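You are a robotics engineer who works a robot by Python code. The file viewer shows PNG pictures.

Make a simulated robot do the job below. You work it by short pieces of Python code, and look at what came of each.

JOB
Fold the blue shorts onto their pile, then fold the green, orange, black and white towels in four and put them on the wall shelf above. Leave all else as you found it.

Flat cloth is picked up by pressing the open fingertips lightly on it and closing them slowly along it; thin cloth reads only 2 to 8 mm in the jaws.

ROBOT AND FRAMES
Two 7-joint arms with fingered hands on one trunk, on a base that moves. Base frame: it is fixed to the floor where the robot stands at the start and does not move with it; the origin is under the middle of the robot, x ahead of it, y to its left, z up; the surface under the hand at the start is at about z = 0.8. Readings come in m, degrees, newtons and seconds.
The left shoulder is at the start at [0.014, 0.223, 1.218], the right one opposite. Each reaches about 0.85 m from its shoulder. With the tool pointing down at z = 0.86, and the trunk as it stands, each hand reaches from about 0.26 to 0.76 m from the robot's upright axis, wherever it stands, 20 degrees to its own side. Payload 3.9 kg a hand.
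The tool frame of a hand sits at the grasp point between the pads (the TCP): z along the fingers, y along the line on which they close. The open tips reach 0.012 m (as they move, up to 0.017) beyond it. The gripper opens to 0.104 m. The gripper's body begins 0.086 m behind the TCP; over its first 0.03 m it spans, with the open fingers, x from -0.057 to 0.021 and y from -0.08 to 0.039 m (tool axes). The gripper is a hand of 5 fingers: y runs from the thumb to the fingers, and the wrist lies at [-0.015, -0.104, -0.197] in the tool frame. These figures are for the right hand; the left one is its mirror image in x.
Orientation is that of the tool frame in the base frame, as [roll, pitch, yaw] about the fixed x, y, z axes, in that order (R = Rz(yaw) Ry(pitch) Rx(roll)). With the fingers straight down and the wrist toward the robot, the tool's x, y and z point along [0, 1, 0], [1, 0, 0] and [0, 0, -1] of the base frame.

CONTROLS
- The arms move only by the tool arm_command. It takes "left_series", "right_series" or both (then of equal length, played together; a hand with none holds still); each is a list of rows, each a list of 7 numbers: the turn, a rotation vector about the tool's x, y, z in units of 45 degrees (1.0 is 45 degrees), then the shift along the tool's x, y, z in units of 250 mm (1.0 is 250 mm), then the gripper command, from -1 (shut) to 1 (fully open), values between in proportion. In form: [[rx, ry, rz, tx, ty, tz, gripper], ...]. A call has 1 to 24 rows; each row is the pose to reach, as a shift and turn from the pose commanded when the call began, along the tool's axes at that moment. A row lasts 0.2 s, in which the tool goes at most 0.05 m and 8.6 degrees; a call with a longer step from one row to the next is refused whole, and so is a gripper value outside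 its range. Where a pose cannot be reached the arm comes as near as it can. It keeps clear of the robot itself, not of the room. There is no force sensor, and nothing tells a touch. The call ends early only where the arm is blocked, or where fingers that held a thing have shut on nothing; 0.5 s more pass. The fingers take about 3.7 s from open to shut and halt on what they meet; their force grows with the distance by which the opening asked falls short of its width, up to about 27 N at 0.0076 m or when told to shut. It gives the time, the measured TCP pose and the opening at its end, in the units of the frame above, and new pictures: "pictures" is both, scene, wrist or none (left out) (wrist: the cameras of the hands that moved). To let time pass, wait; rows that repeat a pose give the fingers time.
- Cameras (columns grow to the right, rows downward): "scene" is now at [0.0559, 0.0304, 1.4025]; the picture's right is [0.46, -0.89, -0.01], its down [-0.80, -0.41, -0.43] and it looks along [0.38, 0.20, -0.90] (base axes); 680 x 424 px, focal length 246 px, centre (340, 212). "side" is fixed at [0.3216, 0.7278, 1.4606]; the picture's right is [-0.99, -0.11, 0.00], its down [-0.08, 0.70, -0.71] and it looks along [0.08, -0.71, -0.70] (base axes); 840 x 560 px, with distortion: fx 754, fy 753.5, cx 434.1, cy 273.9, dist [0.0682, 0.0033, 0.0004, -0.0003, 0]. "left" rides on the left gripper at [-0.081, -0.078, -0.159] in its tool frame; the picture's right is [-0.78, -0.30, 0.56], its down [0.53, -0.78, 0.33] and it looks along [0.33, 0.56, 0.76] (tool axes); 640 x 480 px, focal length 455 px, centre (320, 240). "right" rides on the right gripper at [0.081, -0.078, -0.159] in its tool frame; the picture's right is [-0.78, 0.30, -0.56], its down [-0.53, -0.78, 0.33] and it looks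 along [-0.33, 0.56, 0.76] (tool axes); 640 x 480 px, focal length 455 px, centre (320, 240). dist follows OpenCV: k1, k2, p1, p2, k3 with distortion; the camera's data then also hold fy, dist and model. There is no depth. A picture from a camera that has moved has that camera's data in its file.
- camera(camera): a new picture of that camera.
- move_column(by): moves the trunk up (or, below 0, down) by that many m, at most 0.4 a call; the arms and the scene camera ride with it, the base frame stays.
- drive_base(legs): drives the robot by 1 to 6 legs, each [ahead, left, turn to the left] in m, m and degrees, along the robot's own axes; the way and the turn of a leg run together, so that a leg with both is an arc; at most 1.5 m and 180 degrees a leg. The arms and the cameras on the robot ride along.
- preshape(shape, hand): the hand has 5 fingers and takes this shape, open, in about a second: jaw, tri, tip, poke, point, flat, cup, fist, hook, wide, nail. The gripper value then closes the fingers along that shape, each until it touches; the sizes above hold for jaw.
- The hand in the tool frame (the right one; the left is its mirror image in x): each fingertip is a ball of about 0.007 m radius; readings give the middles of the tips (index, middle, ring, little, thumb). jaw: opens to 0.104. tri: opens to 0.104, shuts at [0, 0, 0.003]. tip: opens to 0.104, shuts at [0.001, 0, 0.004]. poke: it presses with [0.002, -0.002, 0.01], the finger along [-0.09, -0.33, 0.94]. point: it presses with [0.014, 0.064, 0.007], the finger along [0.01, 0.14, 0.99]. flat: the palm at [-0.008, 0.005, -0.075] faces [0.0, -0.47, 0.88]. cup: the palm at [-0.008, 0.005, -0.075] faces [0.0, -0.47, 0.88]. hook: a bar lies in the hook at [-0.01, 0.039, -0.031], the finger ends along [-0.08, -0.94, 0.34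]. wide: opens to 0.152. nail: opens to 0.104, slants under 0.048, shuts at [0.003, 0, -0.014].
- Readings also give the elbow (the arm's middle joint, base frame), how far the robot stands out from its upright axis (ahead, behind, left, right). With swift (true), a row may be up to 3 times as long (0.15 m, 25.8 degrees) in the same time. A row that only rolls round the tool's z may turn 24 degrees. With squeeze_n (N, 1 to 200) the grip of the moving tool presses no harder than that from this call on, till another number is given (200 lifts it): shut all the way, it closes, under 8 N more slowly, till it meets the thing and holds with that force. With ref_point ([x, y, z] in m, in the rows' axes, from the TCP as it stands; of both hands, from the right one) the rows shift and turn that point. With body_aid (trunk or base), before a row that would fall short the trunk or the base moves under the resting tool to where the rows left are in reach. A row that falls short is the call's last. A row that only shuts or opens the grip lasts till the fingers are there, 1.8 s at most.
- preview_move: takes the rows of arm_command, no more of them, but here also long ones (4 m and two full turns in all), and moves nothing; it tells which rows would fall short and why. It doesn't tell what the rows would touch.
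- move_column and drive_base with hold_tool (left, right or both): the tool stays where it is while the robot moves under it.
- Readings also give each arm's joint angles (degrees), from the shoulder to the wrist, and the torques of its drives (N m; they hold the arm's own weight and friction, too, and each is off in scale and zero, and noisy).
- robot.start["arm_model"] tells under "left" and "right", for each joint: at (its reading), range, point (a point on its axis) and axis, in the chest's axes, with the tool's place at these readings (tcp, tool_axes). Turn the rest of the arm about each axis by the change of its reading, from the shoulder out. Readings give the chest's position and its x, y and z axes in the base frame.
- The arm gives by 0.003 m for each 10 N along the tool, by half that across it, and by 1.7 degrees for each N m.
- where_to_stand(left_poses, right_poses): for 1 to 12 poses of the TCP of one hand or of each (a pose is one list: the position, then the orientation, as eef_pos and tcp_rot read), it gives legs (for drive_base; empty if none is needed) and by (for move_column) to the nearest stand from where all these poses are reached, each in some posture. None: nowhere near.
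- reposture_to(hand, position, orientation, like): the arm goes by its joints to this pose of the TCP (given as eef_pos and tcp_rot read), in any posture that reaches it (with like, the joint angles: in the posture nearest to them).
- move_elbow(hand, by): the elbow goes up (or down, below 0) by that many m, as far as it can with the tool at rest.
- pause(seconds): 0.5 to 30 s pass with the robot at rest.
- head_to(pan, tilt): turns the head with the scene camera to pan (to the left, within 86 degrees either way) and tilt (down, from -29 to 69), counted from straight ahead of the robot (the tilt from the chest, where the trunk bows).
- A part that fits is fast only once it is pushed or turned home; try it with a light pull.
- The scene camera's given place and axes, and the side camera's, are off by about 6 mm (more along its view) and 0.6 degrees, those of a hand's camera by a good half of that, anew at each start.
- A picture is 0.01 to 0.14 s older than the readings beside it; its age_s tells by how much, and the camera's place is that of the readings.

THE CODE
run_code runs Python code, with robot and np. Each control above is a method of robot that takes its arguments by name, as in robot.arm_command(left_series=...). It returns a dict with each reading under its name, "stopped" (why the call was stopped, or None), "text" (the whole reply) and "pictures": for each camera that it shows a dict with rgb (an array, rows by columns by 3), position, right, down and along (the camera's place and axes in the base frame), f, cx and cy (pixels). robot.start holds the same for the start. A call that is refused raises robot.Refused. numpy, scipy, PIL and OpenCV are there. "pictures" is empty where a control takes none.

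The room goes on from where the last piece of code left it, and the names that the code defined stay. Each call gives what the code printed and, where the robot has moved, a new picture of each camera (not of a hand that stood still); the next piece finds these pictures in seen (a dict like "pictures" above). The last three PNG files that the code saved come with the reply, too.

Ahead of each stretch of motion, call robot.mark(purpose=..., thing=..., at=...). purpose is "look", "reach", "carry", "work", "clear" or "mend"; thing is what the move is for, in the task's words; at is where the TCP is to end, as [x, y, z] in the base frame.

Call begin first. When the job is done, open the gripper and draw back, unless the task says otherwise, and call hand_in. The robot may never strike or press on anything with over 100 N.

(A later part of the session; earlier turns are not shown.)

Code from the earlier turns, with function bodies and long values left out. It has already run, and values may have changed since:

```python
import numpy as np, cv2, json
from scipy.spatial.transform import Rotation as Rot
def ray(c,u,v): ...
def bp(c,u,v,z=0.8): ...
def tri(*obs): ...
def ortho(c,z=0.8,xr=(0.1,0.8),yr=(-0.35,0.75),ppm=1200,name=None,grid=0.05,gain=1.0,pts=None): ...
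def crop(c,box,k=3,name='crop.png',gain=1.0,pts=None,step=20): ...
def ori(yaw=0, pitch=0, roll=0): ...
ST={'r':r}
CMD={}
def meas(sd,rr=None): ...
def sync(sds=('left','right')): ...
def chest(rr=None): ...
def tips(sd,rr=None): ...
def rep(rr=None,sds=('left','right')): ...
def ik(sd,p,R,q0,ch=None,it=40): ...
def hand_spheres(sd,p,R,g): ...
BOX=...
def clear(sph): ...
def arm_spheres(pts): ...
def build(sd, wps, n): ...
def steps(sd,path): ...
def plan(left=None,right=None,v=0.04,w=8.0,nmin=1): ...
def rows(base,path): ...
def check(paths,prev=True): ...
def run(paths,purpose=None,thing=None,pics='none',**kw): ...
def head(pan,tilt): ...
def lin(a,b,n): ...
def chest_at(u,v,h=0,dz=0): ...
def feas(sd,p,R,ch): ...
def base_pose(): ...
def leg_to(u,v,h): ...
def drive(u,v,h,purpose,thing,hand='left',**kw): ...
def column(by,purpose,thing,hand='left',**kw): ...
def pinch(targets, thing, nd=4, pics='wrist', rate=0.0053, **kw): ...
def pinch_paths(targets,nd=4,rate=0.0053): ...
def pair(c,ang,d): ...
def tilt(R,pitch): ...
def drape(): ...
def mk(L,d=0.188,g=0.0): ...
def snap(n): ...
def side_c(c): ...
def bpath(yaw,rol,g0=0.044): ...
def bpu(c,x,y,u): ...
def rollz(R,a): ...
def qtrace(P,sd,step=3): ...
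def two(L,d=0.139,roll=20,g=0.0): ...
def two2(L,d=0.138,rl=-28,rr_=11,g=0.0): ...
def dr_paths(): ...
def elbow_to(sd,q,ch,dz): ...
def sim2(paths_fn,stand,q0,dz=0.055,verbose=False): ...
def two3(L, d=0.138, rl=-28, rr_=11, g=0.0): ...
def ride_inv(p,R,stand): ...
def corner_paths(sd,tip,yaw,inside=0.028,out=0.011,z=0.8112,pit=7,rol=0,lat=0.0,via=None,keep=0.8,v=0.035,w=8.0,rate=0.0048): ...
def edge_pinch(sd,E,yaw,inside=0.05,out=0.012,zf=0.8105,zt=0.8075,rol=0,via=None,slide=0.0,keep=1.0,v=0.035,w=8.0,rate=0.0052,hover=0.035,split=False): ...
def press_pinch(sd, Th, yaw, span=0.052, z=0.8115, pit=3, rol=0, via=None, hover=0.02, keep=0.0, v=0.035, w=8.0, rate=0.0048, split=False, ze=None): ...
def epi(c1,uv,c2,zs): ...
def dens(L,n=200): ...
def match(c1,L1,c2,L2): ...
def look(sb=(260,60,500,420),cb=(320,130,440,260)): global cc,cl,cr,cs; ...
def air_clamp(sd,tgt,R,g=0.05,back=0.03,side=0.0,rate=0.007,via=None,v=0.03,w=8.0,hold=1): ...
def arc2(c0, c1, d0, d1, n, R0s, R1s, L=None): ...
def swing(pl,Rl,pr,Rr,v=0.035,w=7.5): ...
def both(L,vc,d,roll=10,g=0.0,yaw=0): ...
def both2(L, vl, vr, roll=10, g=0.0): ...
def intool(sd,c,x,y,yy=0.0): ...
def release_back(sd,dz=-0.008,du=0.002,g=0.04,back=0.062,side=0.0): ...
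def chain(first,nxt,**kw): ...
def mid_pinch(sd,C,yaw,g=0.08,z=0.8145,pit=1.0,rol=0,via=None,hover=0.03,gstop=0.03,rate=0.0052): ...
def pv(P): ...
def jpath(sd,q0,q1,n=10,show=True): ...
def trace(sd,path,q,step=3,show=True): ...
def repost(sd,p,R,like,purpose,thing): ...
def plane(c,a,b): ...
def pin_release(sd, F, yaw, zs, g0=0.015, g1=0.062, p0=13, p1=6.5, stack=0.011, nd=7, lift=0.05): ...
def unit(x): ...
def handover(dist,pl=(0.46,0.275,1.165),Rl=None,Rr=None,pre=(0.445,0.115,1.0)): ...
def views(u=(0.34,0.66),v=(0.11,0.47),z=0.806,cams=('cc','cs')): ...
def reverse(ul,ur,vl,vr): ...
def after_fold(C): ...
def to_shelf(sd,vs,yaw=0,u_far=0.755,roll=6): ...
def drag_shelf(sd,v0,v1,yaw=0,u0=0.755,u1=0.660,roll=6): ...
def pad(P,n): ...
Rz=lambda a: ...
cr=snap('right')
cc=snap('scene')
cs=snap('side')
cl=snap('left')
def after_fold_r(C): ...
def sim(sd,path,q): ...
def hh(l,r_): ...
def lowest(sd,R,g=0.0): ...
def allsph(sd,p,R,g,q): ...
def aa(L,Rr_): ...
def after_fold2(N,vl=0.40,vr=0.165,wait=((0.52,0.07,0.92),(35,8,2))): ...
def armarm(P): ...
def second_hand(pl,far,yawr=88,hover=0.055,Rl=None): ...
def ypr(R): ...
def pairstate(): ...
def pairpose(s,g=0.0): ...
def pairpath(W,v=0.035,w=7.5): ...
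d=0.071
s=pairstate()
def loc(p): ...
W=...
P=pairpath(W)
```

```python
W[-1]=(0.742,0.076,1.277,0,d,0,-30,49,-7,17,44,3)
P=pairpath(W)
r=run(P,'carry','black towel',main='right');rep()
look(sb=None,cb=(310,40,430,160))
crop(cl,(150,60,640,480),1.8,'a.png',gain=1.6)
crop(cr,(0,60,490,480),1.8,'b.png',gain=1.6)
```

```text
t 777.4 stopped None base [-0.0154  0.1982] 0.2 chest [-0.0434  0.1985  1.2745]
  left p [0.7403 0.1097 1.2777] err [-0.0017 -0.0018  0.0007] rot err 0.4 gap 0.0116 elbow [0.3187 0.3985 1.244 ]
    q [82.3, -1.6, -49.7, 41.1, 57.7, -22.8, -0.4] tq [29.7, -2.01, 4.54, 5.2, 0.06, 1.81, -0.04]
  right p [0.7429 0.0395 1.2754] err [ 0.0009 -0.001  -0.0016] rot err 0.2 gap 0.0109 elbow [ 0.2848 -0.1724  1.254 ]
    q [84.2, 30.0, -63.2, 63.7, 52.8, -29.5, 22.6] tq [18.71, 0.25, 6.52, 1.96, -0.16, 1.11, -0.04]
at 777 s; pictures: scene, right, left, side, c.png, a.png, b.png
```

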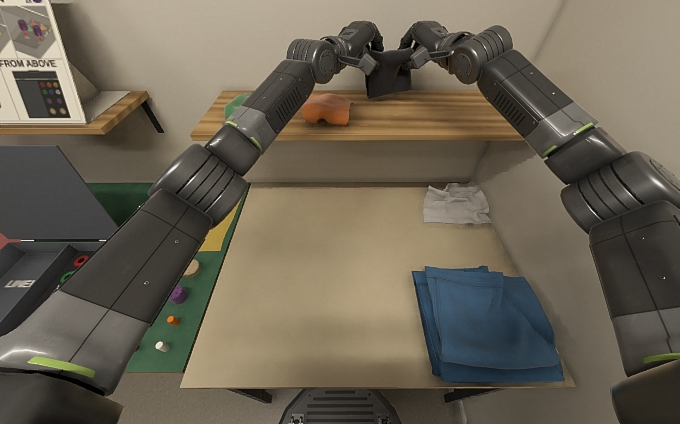

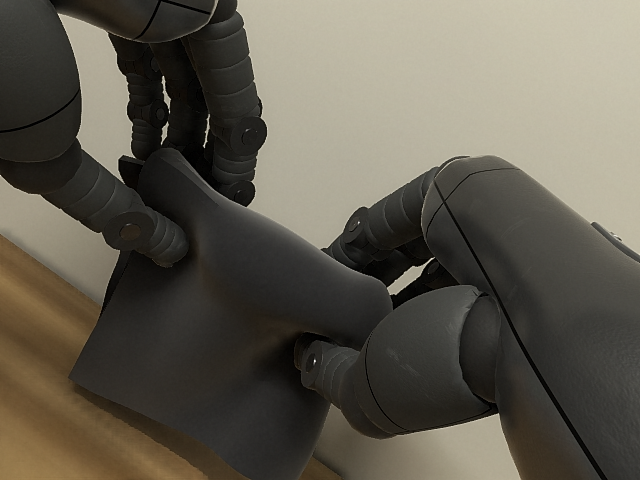

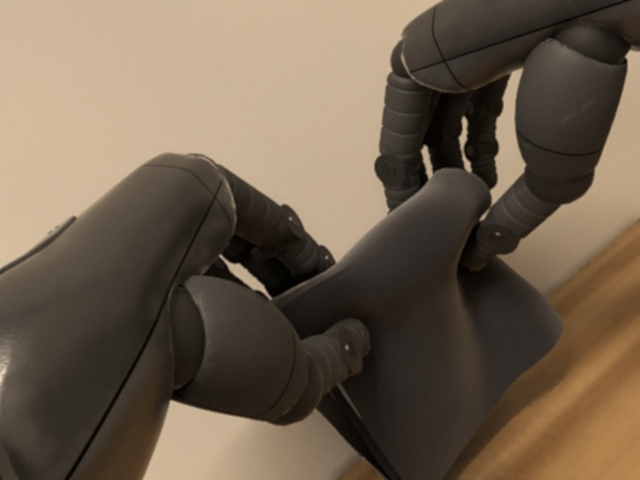

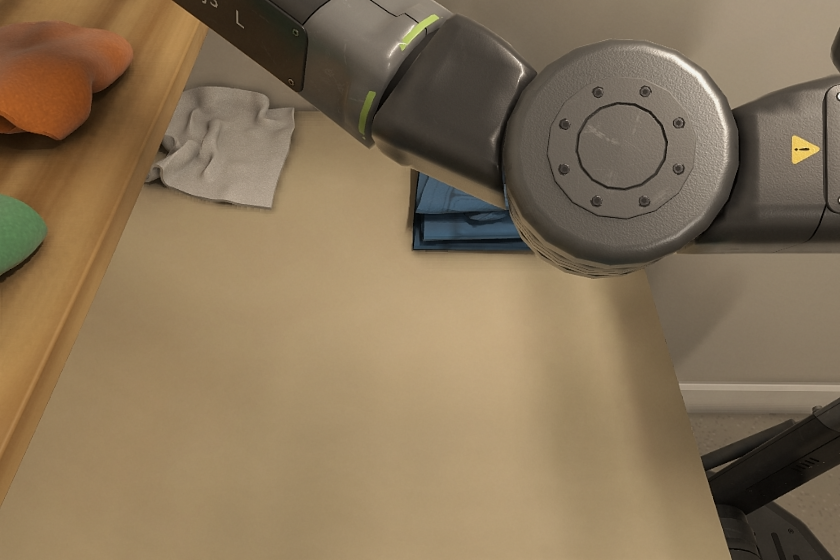

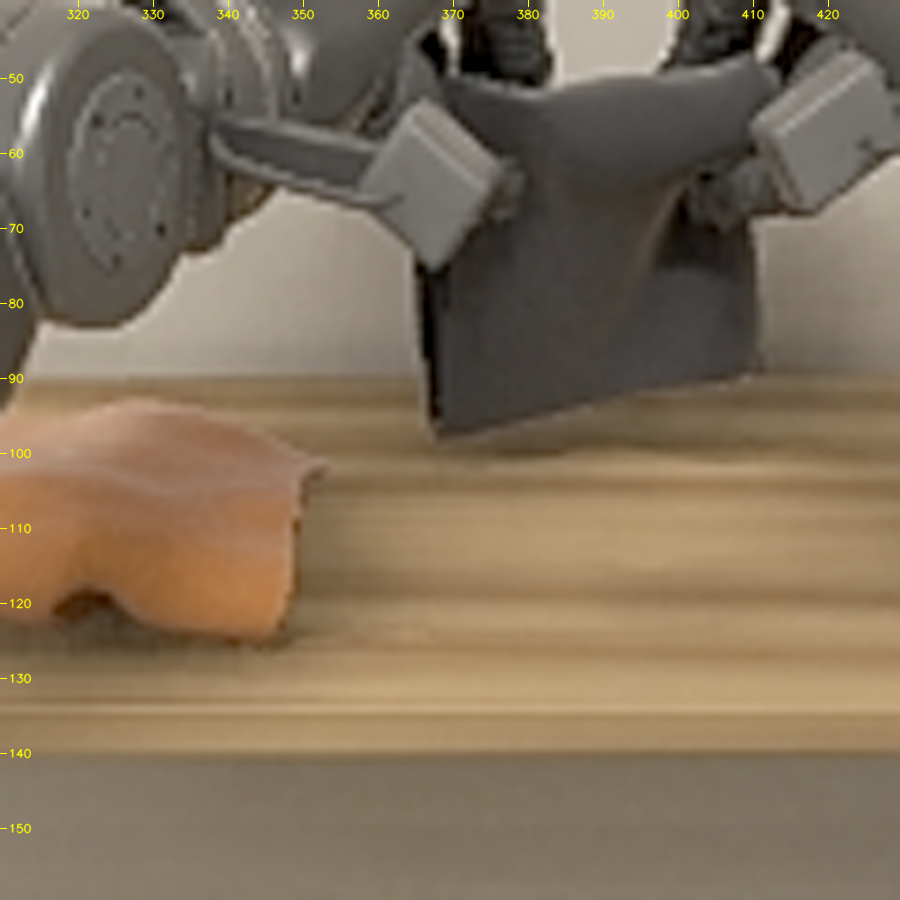

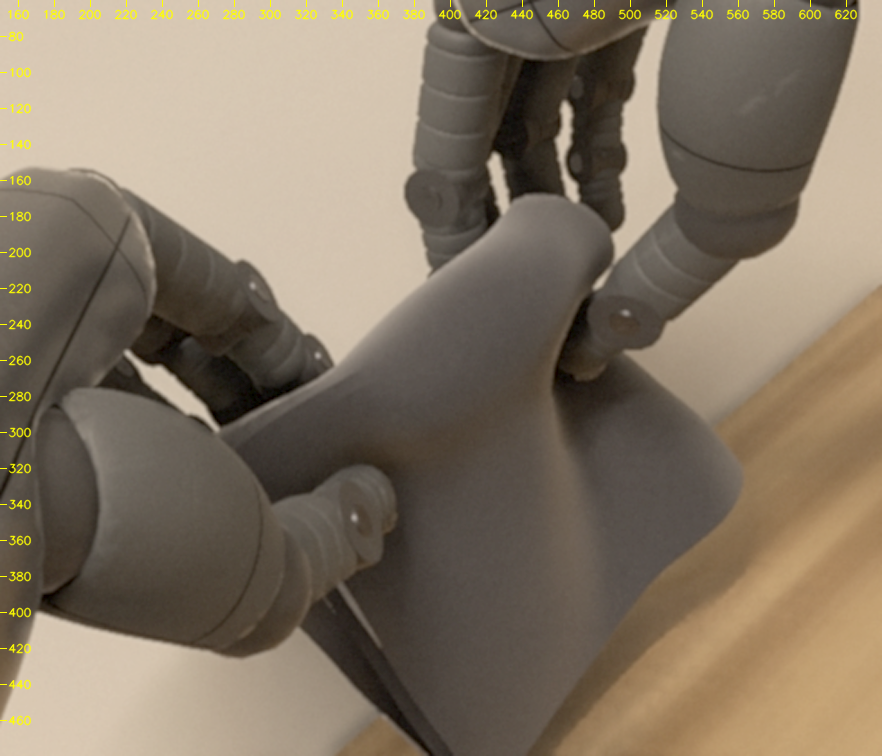

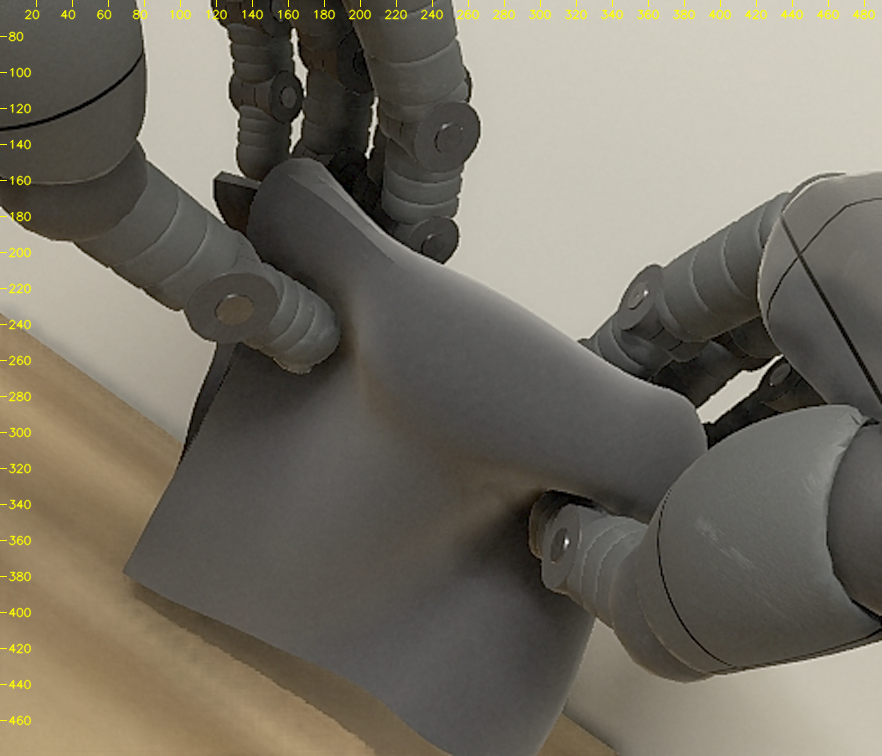

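```python
print(tri((cr,70,378),(cc,368,98)),tri((cl,560,335),(cc,411,89)))
W=[(0.727,0.076,1.260,0,d,0.006,-29,48,-7,18,44,3),
   (0.697,0.076,1.237,0,d,0.005,-28,46,-7,19,43,4),
   (0.671,0.076,1.216,0,d,0.002,-27,43,-8,20,41,5),
   (0.655,0.076,1.204,0,d,0,-27,40,-9,21,39,6)]
P=pairpath(W,v=0.015);check(P);armarm(P)
for sd in P:qtrace(P,sd,3);print(sim(sd,P[sd],ST['r'][sd+'_joint angles']))
```

```text
(array([0.7571, 0.1193, 1.1776]), [0.0029, 0.0029]) (array([0.7376, 0.0137, 1.2083]), [0.004, 0.004])
left 11 rows ikerr 0.0003 q [ 67.   6. -47.  73.  31. -42.  26.] elbow [0.301 0.441 1.158] {'shelf': (0.04, 'th')}
right 11 rows ikerr 0.0002 q [ 74.  43. -63.  87.  52. -32.  30.] elbow [ 0.239 -0.236  1.214] {'shelf': (0.041, 'th'), 'wall': (0.042, 'elbow')}
hand-hand (np.float64(0.02267386798597361), 'cam', 'cam')
preview: every row is in reach
left fingertips at the last pose, as now bent (base frame): [[0.646, 0.176, 1.211], [0.653, 0.19, 1.209], [0.655, 0.208, 1.206], [0.656, 0.225, 1.215], [0.629, 0.183, 1.199]]
right fingertips at the last pose, as now bent (base frame): [[0.655, 0.128, 1.209], [0.665, 0.113, 1.207], [0.665, 0.095, 1.204], [0.669, 0.078, 1.214], [0.643, 0.111, 1.196]]
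arm-arm (0.023, 'cam', 'cam')
    [81, -1, -50, 42, 56, -23, 1]
    [76, 2, -49, 54, 41, -28, 15]
    [70, 4, -47, 66, 31, -35, 24]
    [67, 6, -47, 72, 30, -41, 26]
    [67, 6, -47, 73, 31, -42, 26]
(array([ 67.,   6., -47.,  73.,  31., -42.,  26.]), array([0.301, 0.441, 1.158]), 'vmin', np.float64(0.4), 'margin', 22)
    [83, 31, -63, 65, 52, -29, 23]
    [79, 35, -62, 73, 48, -30, 28]
    [76, 39, -62, 81, 47, -31, 31]
    [74, 42, -62, 86, 50, -32, 30]
    [74, 43, -63, 87, 52, -32, 30]
(array([ 74.,  43., -63.,  87.,  52., -32.,  30.]), array([ 0.239, -0.236,  1.214]), 'vmin', np.float64(-0.236), 'margin', 54)
at 777 s; pictures: scene, side
```

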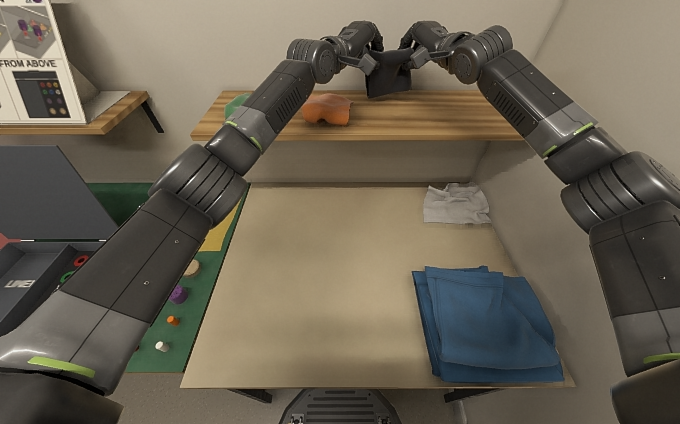

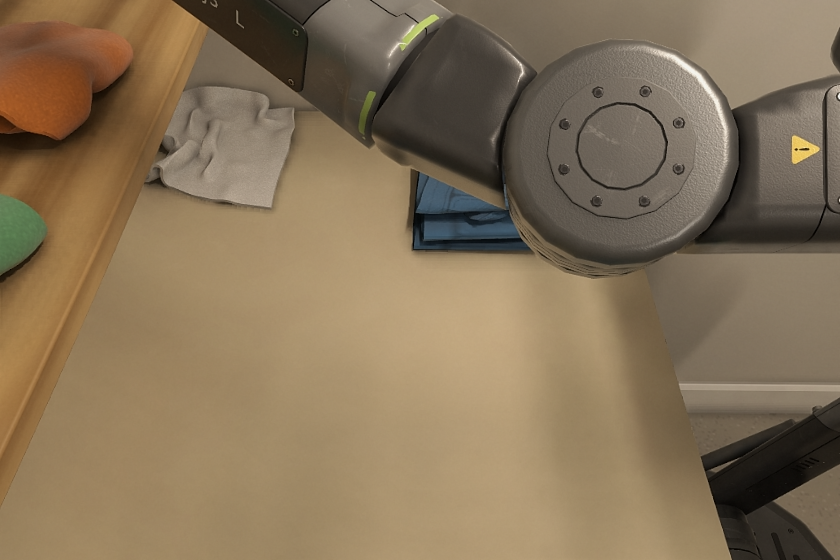

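```python
r=run(P,'carry','black towel',main='right');rep()
look(sb=None,cb=(330,55,450,175))
crop(cl,(150,60,640,480),1.8,'a.png',gain=1.6)
crop(cr,(0,60,490,480),1.8,'b.png',gain=1.6)
```

```text
t 780.7 stopped None base [-0.0154  0.1982] 0.2 chest [-0.0443  0.1982  1.2753]
  left p [0.6535 0.11   1.2052] err [-0.0015 -0.0015  0.0012] rot err 0.5 gap 0.0113 elbow [0.2987 0.4432 1.16  ]
    q [67.0, 6.1, -47.6, 73.7, 30.8, -42.2, 26.6] tq [26.7, -2.46, 5.56, 5.19, -0.34, 1.63, -0.06]
  right p [0.6551 0.0396 1.2024] err [ 0.0001 -0.0009 -0.0016] rot err 0.4 gap 0.0106 elbow [ 0.2351 -0.236   1.217 ]
    q [74.2, 43.5, -63.2, 87.3, 51.3, -31.6, 31.1] tq [16.05, 1.0, 7.31, 1.75, -0.34, 1.0, 0.0]
at 781 s; pictures: scene, right, left, side, c.png, a.png, b.png
```

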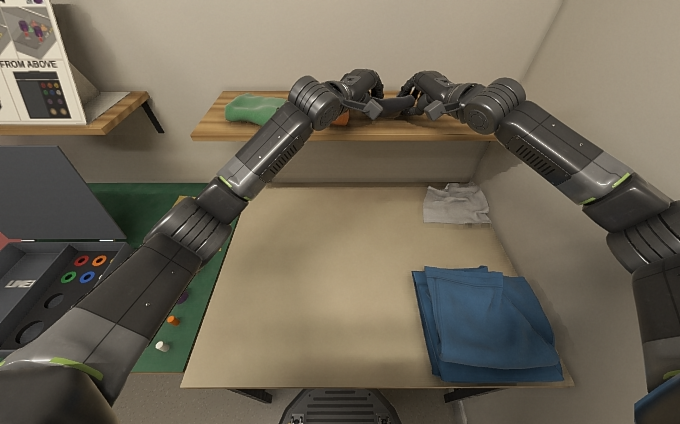

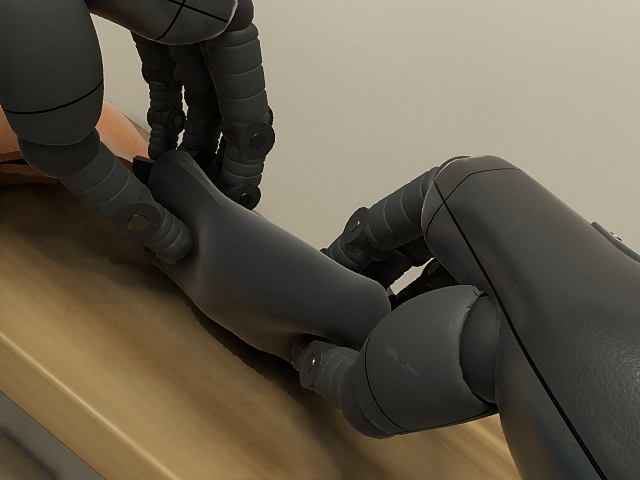

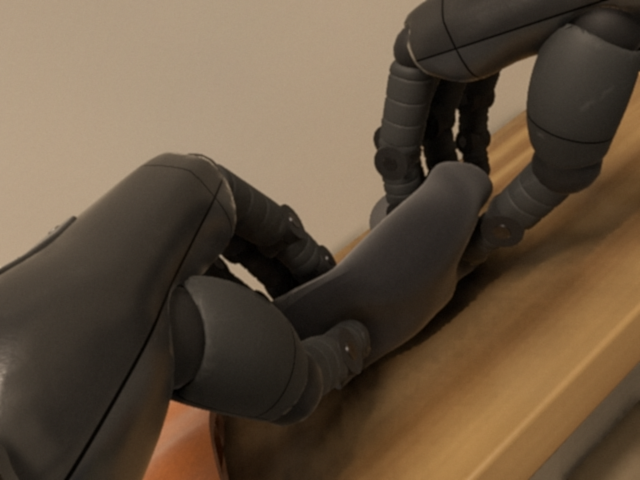

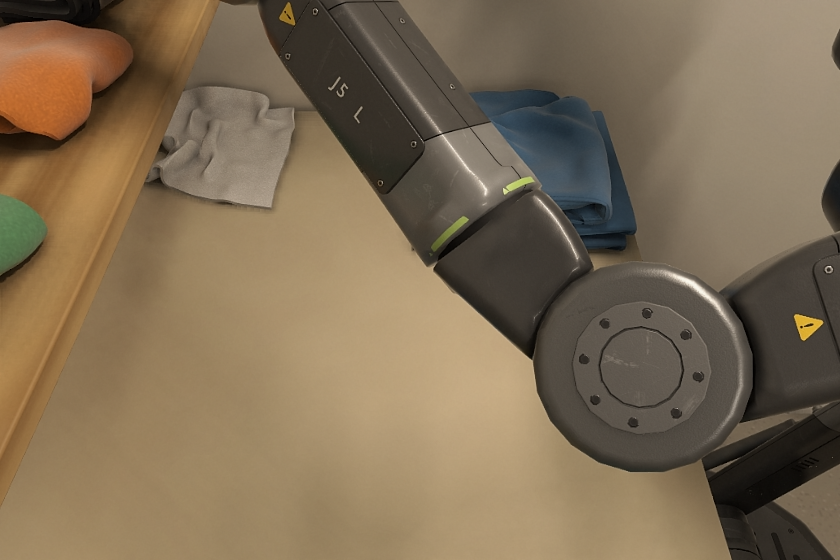

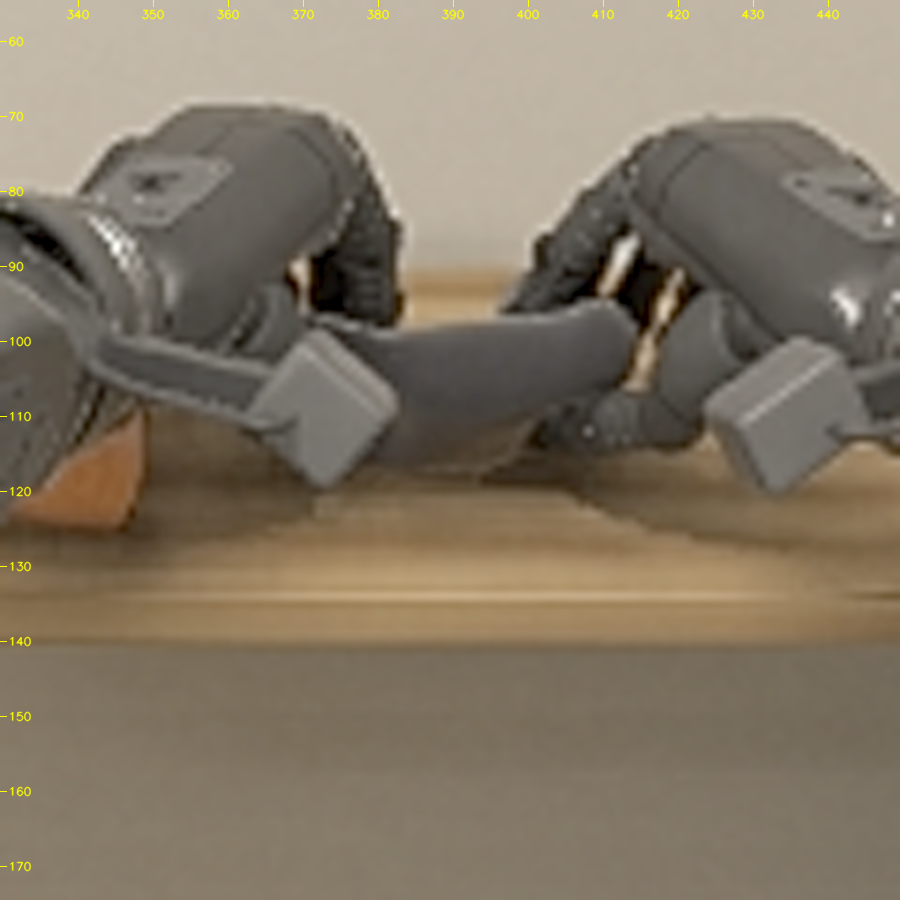

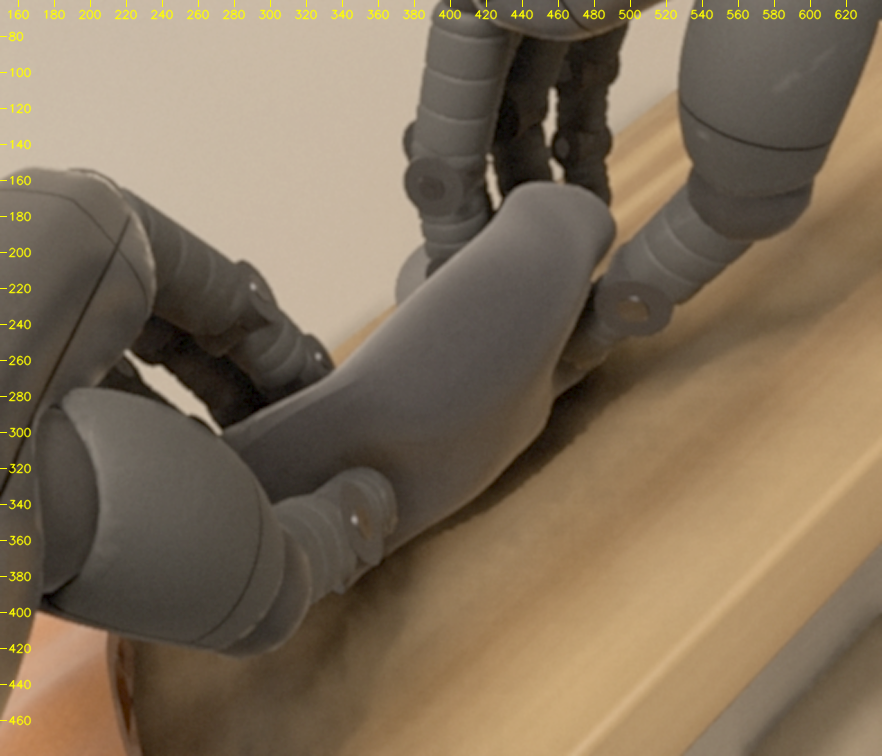

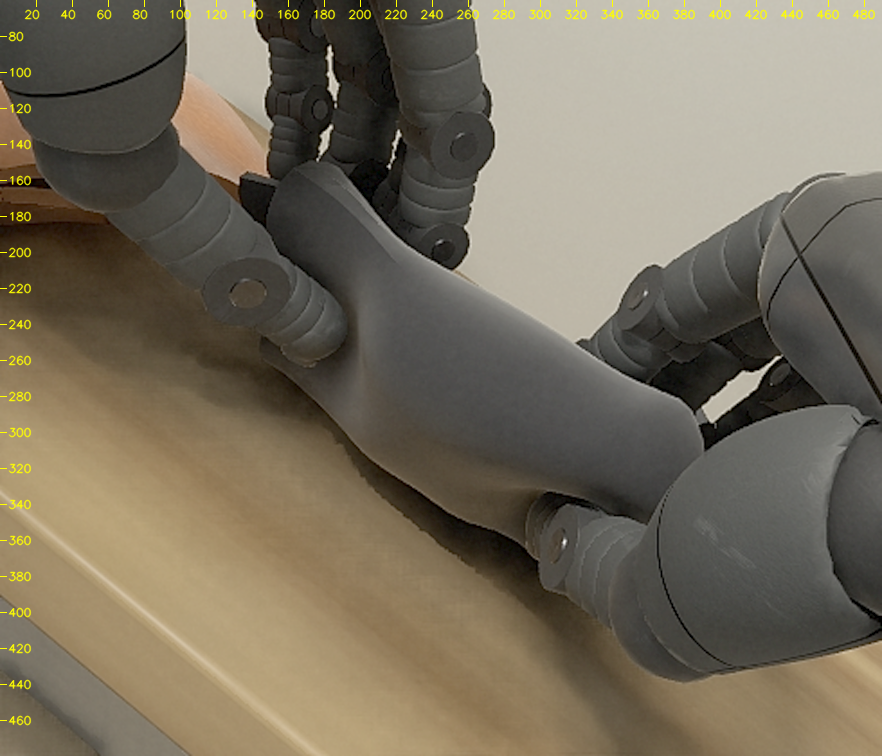

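```python
print(tips('right').round(3));print(tips('left').round(3))
def thumb_out(sd,g0=0.011,g1=0.056,back=0.055,n=8):
    p,R,_=CMD[sd];y=R[:,1];f=unit([y[0],y[1],0]);P=[]
    for t in np.arange(1,n+1)/n:
        g=g0+(g1-g0)*t;b=max(0,t-0.45)/0.55
        P.append((p+y*(g-g0)/2-f*0.022*b*b+[0,0,-0.003*min(1,2*t)],R,g))
    a=P[-1];b=(a[0]-f*(back-0.022)+[0,0,0.004],R,g1)
    return P+lin(a,b,3)
L=thumb_out('left')
sv=dict(CMD);CMD['left']=L[-1]
L2=plan(left=[((0.53,0.21,1.245),ori(-22,36,-14),0.056),((0.46,0.30,1.21),ori(-10,25,-28),0.054)],v=0.03)['left'];CMD.update(sv)
Rp=[CMD['right']]*8+pin_release('right',(0.668,0.041),14,1.176)
L=L+L2;n=max(len(L),len(Rp));print(len(L),len(Rp))
P={'left':pad(L,n),'right':pad(Rp,n)}
check(P);armarm(P)
for sd in P:qtrace(P,sd,3);print(sim(sd,P[sd],ST['r'][sd+'_joint angles']),steps(sd,P[sd]))
```

```text
[[0.663 0.051 1.208]
 [0.672 0.035 1.207]
 [0.671 0.017 1.205]
 [0.672 0.    1.213]
 [0.65  0.038 1.196]]
[[0.662 0.099 1.211]
 [0.67  0.113 1.21 ]
 [0.675 0.13  1.207]
 [0.678 0.148 1.215]
 [0.646 0.108 1.198]]
21 23
left 23 rows ikerr 0.0002 q [ 47.  39. -26. 126.  50. -71.  49.] elbow [0.196 0.622 1.113] {'shelf': (0.039, 'th')}
right 23 rows ikerr 0.0001 q [ 90.  32. -70.  74.  65. -70.  27.] elbow [ 0.281 -0.185  1.281] {'shelf': (0.041, 'th'), 'wall': (0.041, 'elbow')}
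hand-hand (np.float64(0.03085072335050272), 'cam', 'cam')
preview: every row is in reach
left fingertips at the last pose, as now bent (base frame): [[0.433, 0.343, 1.215], [0.437, 0.357, 1.208], [0.435, 0.373, 1.201], [0.436, 0.393, 1.206], [0.412, 0.345, 1.207]]
right fingertips at the last pose, as now bent (base frame): [[0.633, 0.115, 1.189], [0.64, 0.099, 1.189], [0.639, 0.081, 1.193], [0.645, 0.067, 1.205], [0.616, 0.1, 1.19]]
arm-arm (0.031, 'cam', 'cam')
    [67, 6, -48, 73, 31, -41, 26]
    [68, 5, -48, 70, 32, -41, 26]
    [68, 6, -47, 72, 32, -42, 26]
    [66, 9, -47, 82, 30, -47, 29]
    [64, 15, -44, 94, 31, -55, 33]
    [60, 24, -39, 110, 36, -65, 38]
    [53, 34, -31, 122, 45, -71, 46]
    [47, 39, -26, 126, 50, -71, 49]
    [47, 39, -26, 126, 50, -71, 49]
(array([ 47.,  39., -26., 126.,  50., -71.,  49.]), array([0.196, 0.622, 1.113]), 'vmin', np.float64(0.435), 'margin', 18) (np.float64(0.028651970476851012), np.float64(4.023342865414882))
    [75, 43, -64, 87, 52, -32, 30]
    [75, 43, -64, 87, 52, -32, 30]
    [75, 43, -64, 87, 52, -32, 30]
    [78, 41, -65, 85, 54, -40, 30]
    [85, 36, -68, 79, 58, -56, 29]
    [89, 32, -70, 73, 61, -64, 28]
    [90, 31, -70, 72, 64, -68, 26]
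    [90, 32, -70, 73, 65, -70, 26]
    [90, 32, -70, 74, 65, -70, 27]
(array([ 90.,  32., -70.,  74.,  65., -70.,  27.]), array([ 0.281, -0.185,  1.281]), 'vmin', np.float64(-0.237), 'margin', 45) (np.float64(0.002937500000000048), np.float64(4.920830205878515))
at 781 s; pictures: scene, side
```

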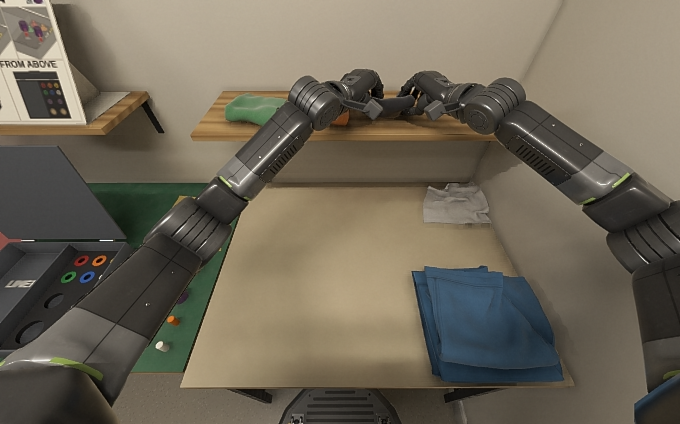

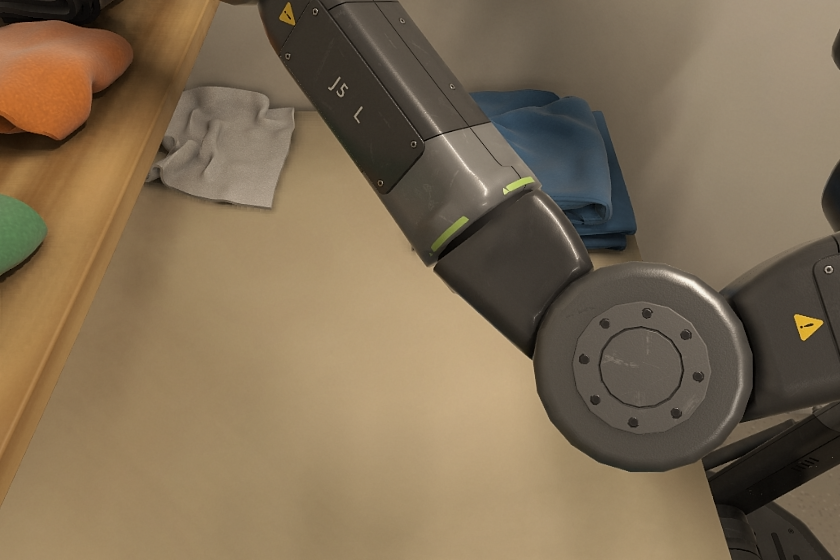

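```python
r=run(P,'clear','black towel',main='right');rep()
look(sb=None,cb=(330,55,450,175))
crop(cl,(200,0,640,380),2,'a.png',gain=1.6)
crop(cr,(0,60,490,480),1.8,'b.png',gain=1.6)
```

```text
t 786.6 stopped None base [-0.0154  0.1982] 0.2 chest [-0.0451  0.1999  1.2752]
  left p [0.4591 0.2989 1.2108] err [-0.0009 -0.0011  0.0008] rot err 0.3 gap 0.0547 elbow [0.1968 0.6213 1.113 ]
    q [47.6, 38.8, -26.3, 126.0, 49.2, -71.8, 49.3] tq [17.84, 3.44, 5.52, 2.06, -0.58, 1.54, 0.04]
  right p [0.6309 0.0309 1.1922] err [ 0.0005 -0.0007 -0.0014] rot err 0.4 gap 0.0623 elbow [ 0.2783 -0.1847  1.279 ]
    q [89.2, 32.7, -69.0, 74.2, 64.7, -69.8, 26.6] tq [16.5, 0.02, 6.17, 0.52, -0.2, 0.26, -0.12]
at 787 s; pictures: scene, right, left, side, c.png, a.png, b.png
```

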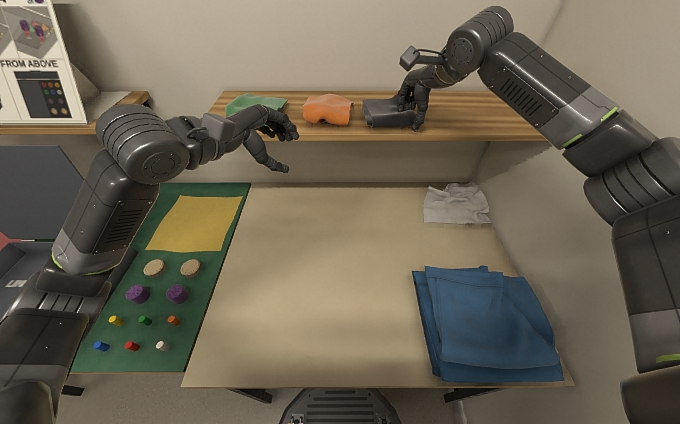

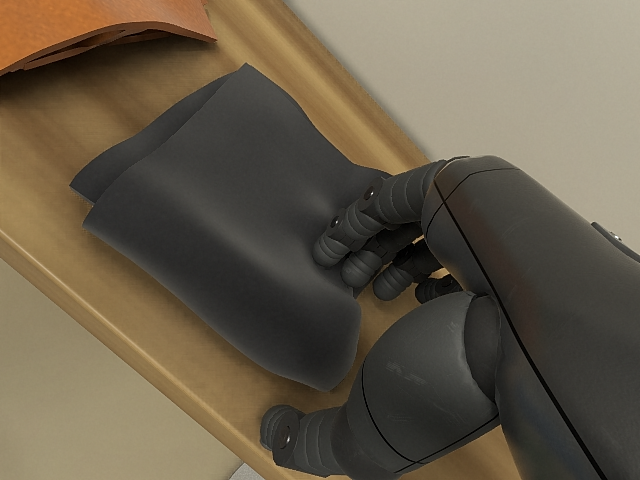

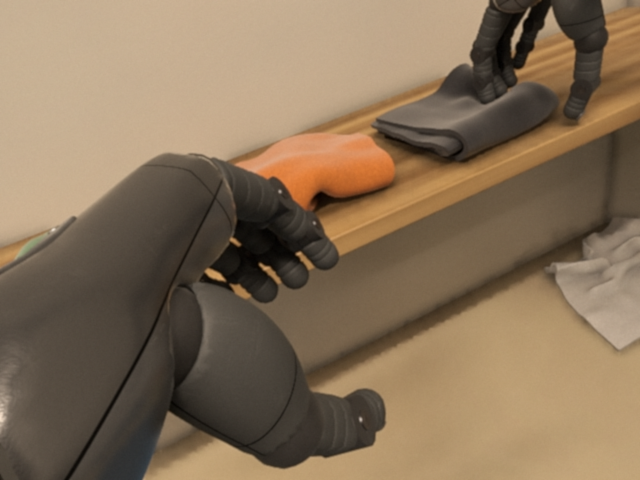

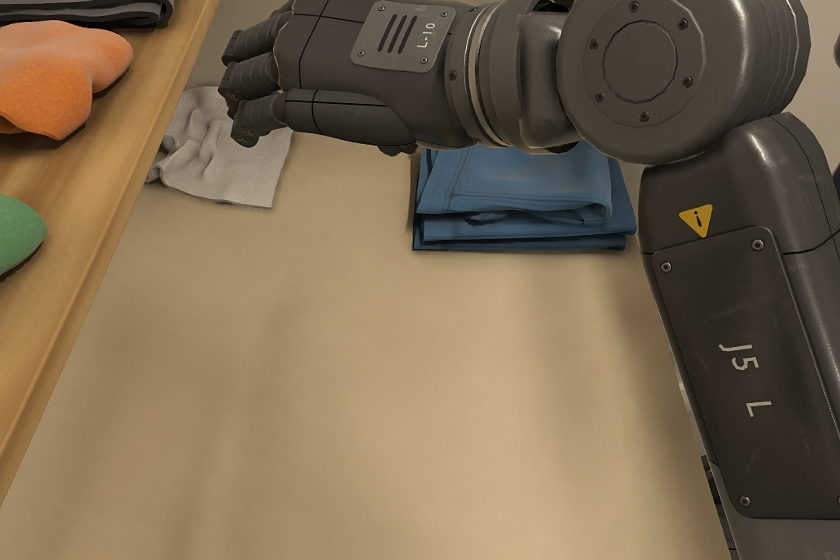

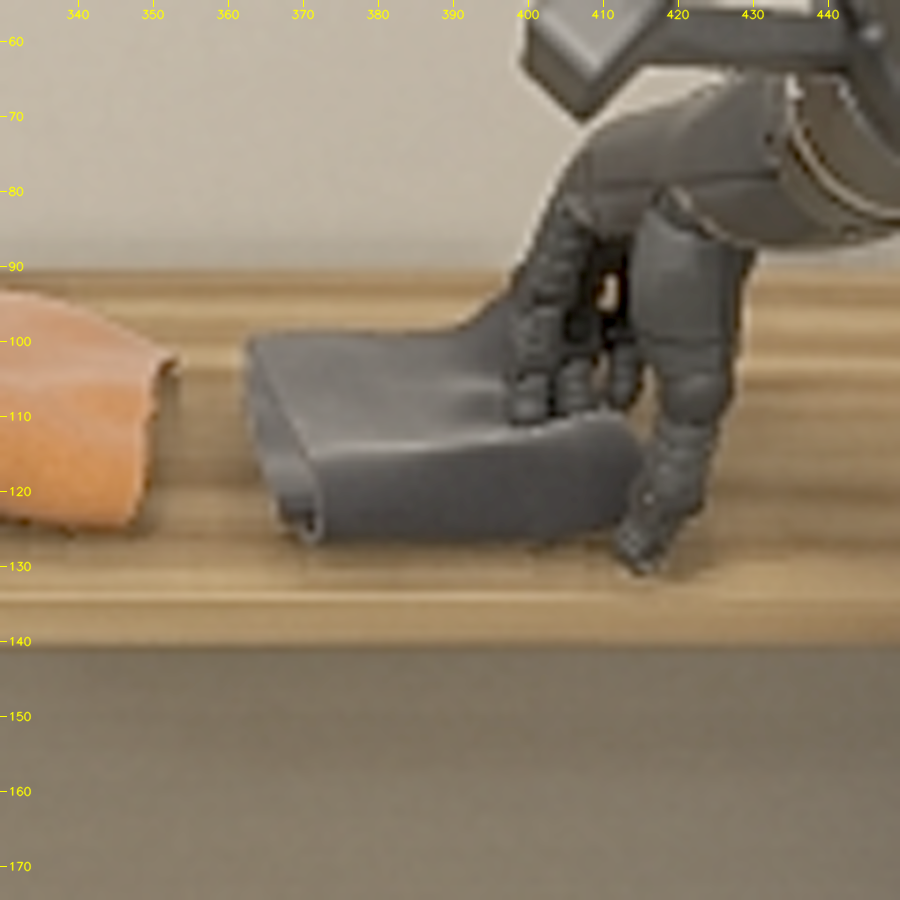

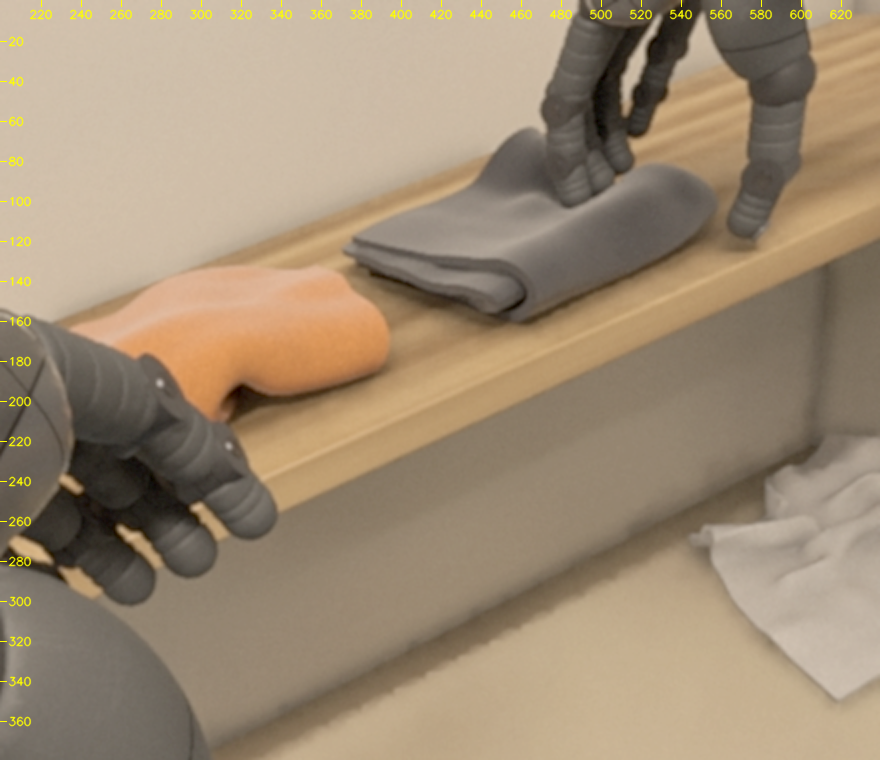

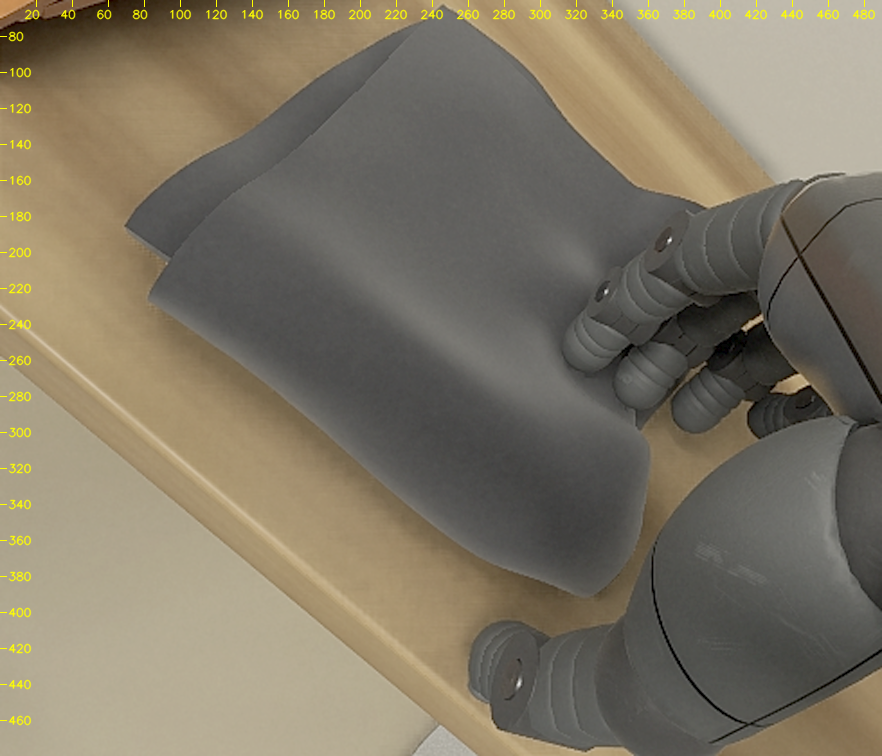

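```python
ortho(cc,0.806,(0.55,0.86),(-0.36,-0.02),2600,'a.png',grid=0.02,gain=1.2)
ortho(cl,0.806,(0.55,0.86),(-0.36,-0.02),2600,'b.png',grid=0.02,gain=1.2)
print(bp(cs,272,207,0.805),bp(cl,620,349,0.805),bp(cc,424,222,0.805))
print(tri((cs,272,207),(cl,620,349),(cc,424,222)))
print(BOX)
```

```text
[ 0.6165 -0.1069  0.805 ] [ 0.6124 -0.1035  0.805 ] [ 0.6185 -0.0983  0.805 ]
(array([ 0.611 , -0.0958,  0.8135]), [0.0026, 0.0033, 0.0014])
{'table': ([0.14, -0.35, 0.75], [0.84, 2, 0.8]), 'shelf': ([0.59, -0.35, 1.14], [0.85, 0.57, 1.172]), 'back': ([0.838, -1, 0], [1, 2, 2]), 'wall': ([-2, -1, 0], [1, -0.343, 2]), 'pile': ([0.15, -0.33, 0.8], [0.42, -0.015, 0.885]), 'cam': ([0.33, 0.62, 1.4], [0.47, 0.76, 1.53])}
at 787 s; pictures: a.png, b.png
```

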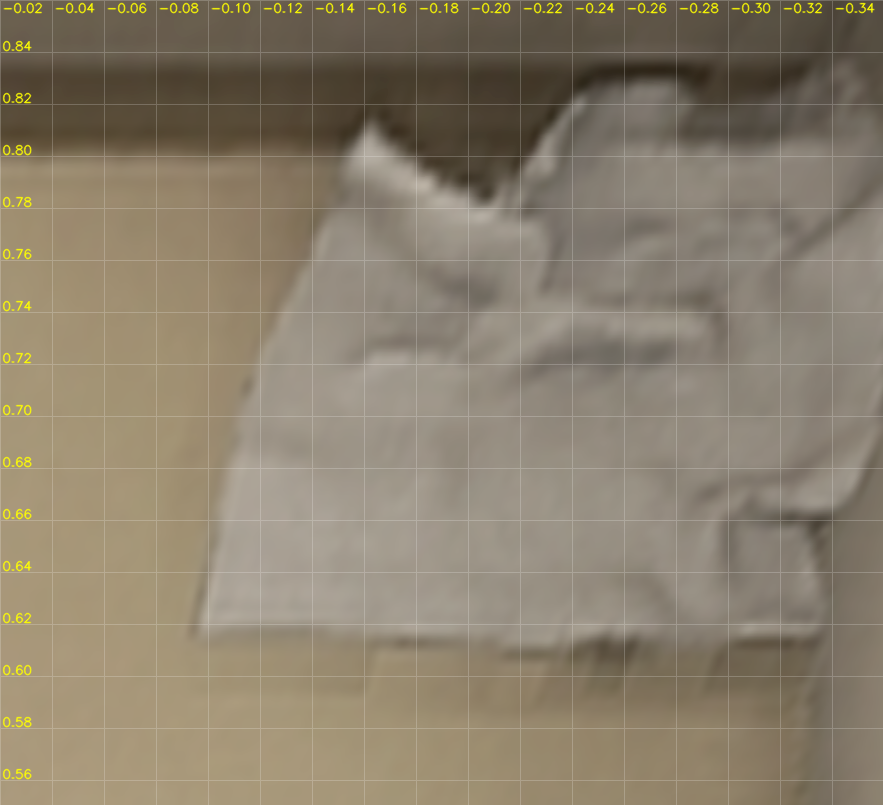

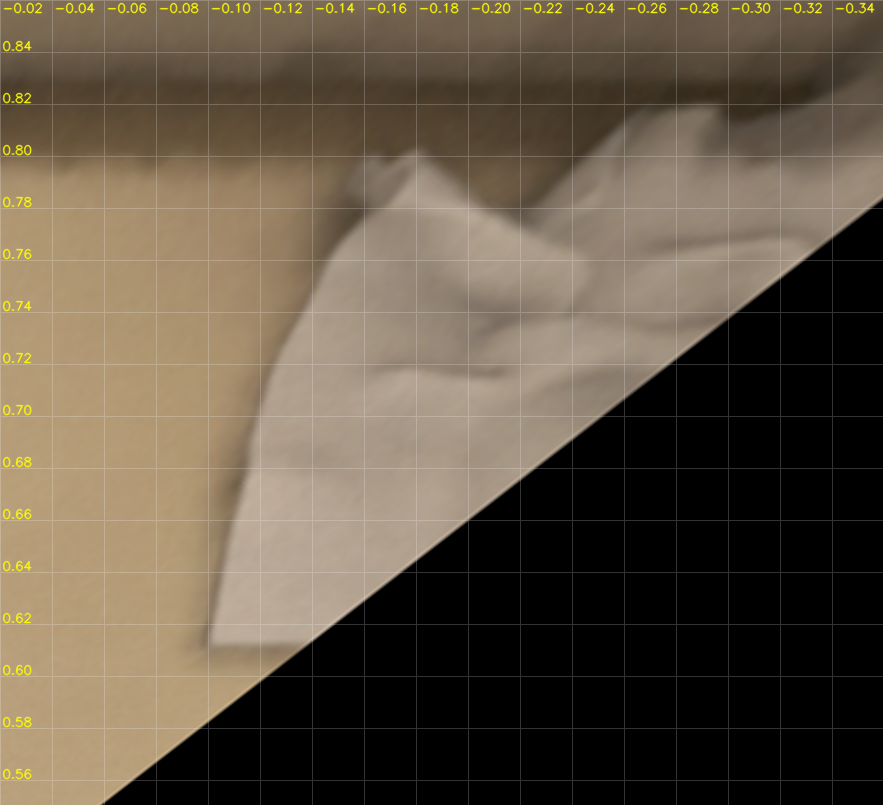

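```python
ch=chest();print(ch)
def chs(dz=0,dv=0,dh=0,du=0):
    p,Rc=ch[0].copy(),ch[1]
    b=np.r_[base_pose()[0],0];Q=Rot.from_euler('z',dh,degrees=True).as_matrix()
    return (b+Q@(p-b)+[du,dv,dz],Q@Rc)
for dz in (0,-0.05,-0.1):
    for yw in (-12,0):
        print(dz,yw,feas('right',(0.665,-0.131,0.8112),ori(yw,1,-4),chs(dz))[:1])
```

```text
(array([-0.0451,  0.1999,  1.2752]), array([[ 1.    ,  0.0002,  0.002 ],
       [-0.0002,  1.    ,  0.0002],
       [-0.0021, -0.0002,  1.    ]]))
0 -12 [(5, [62.0, 10.0, -41.0, 7.0, 30.0, -31.0, 15.0], [0.29, -0.07, 1.14])]
0 0 []
-0.05 -12 [(33, [58.0, 22.0, -51.0, 35.0, 32.0, -46.0, 28.0], [0.26, -0.13, 1.07])]
-0.05 0 [(32, [60.0, 24.0, -58.0, 34.0, 49.0, -40.0, 10.0], [0.26, -0.14, 1.08])]
-0.1 -12 [(44, [59.0, 25.0, -49.0, 46.0, 32.0, -55.0, 29.0], [0.26, -0.15, 1.03])]
-0.1 0 [(43, [61.0, 28.0, -55.0, 45.0, 46.0, -49.0, 13.0], [0.26, -0.17, 1.04])]
at 787 s; pictures: none, as the robot has not moved
```

```python
p,R,g=CMD['right']
up=lin((p,R,g),(p+[-0.002,0,0.045],ori(14,9,0),g),3)
def nxt(): return plan(right=[((0.565,0.05,1.25),ori(2,20,-8),0.064),((0.495,0.07,1.17),ori(-10,20,-14),0.065),((0.50,0.04,1.05),ori(-16,14,-14),0.065),((0.56,-0.035,0.965),ori(-16,8,-10),0.065)],
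                       left=[((0.43,0.38,1.10),ori(4,10,-56),0.052)],v=0.04)
P=chain({'right':up,'left':[CMD['left']]*3},nxt);check(P);armarm(P)
for sd in P:qtrace(P,sd,3);print(sim(sd,P[sd],ST['r'][sd+'_joint angles']),steps(sd,P[sd]))
```

```text
right 19 rows ikerr 0.0002 q [ 73.  38. -89.  92.  30. -78.  77.] elbow [ 0.251 -0.212  1.198] {'shelf': (0.049, 'f'), 'wall': (0.066, 'elbow')}
left 19 rows ikerr 0.0003 q [  9.  48.  -5. 122.  70. -46.  46.] elbow [0.047 0.666 1.062] {}
hand-hand (np.float64(0.13324569949797818), 'f', 'cam')
preview: every row is in reach
left fingertips at the last pose, as now bent (base frame): [[0.415, 0.426, 1.109], [0.416, 0.435, 1.095], [0.417, 0.449, 1.084], [0.416, 0.468, 1.079], [0.349, 0.417, 1.093]]
right fingertips at the last pose, as now bent (base frame): [[0.599, 0.03, 0.963], [0.596, 0.013, 0.966], [0.593, -0.002, 0.973], [0.59, -0.016, 0.988], [0.523, 0.036, 0.955]]
arm-arm (0.133, 'f', 'cam')
    [91, 32, -69, 74, 65, -71, 26]
    [93, 34, -69, 80, 62, -73, 32]
    [95, 36, -73, 99, 46, -84, 55]
    [93, 31, -82, 113, 37, -106, 76]
    [83, 30, -88, 110, 31, -105, 84]
    [76, 35, -90, 104, 28, -93, 83]
    [73, 38, -89, 92, 30, -78, 77]
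(array([ 73.,  38., -89.,  92.,  30., -78.,  77.]), array([ 0.251, -0.212,  1.198]), 'vmin', np.float64(-0.212), 'margin', 7) (np.float64(0.039951422021959754), np.float64(5.425509680873012))
    [47, 39, -26, 126, 49, -71, 49]
    [46, 40, -25, 126, 50, -70, 49]
    [39, 42, -22, 126, 52, -66, 50]
    [31, 45, -17, 126, 56, -60, 51]
    [22, 47, -12, 125, 60, -54, 50]
    [14, 48, -8, 123, 66, -49, 48]
    [9, 48, -5, 122, 70, -46, 46]
(array([  9.,  48.,  -5., 122.,  70., -46.,  46.]), array([0.047, 0.666, 1.062]), 'vmin', np.float64(0.621), 'margin', 18) (np.float64(0.010633317905945985), np.float64(2.3646818855902736))
at 787 s; pictures: scene, side
```

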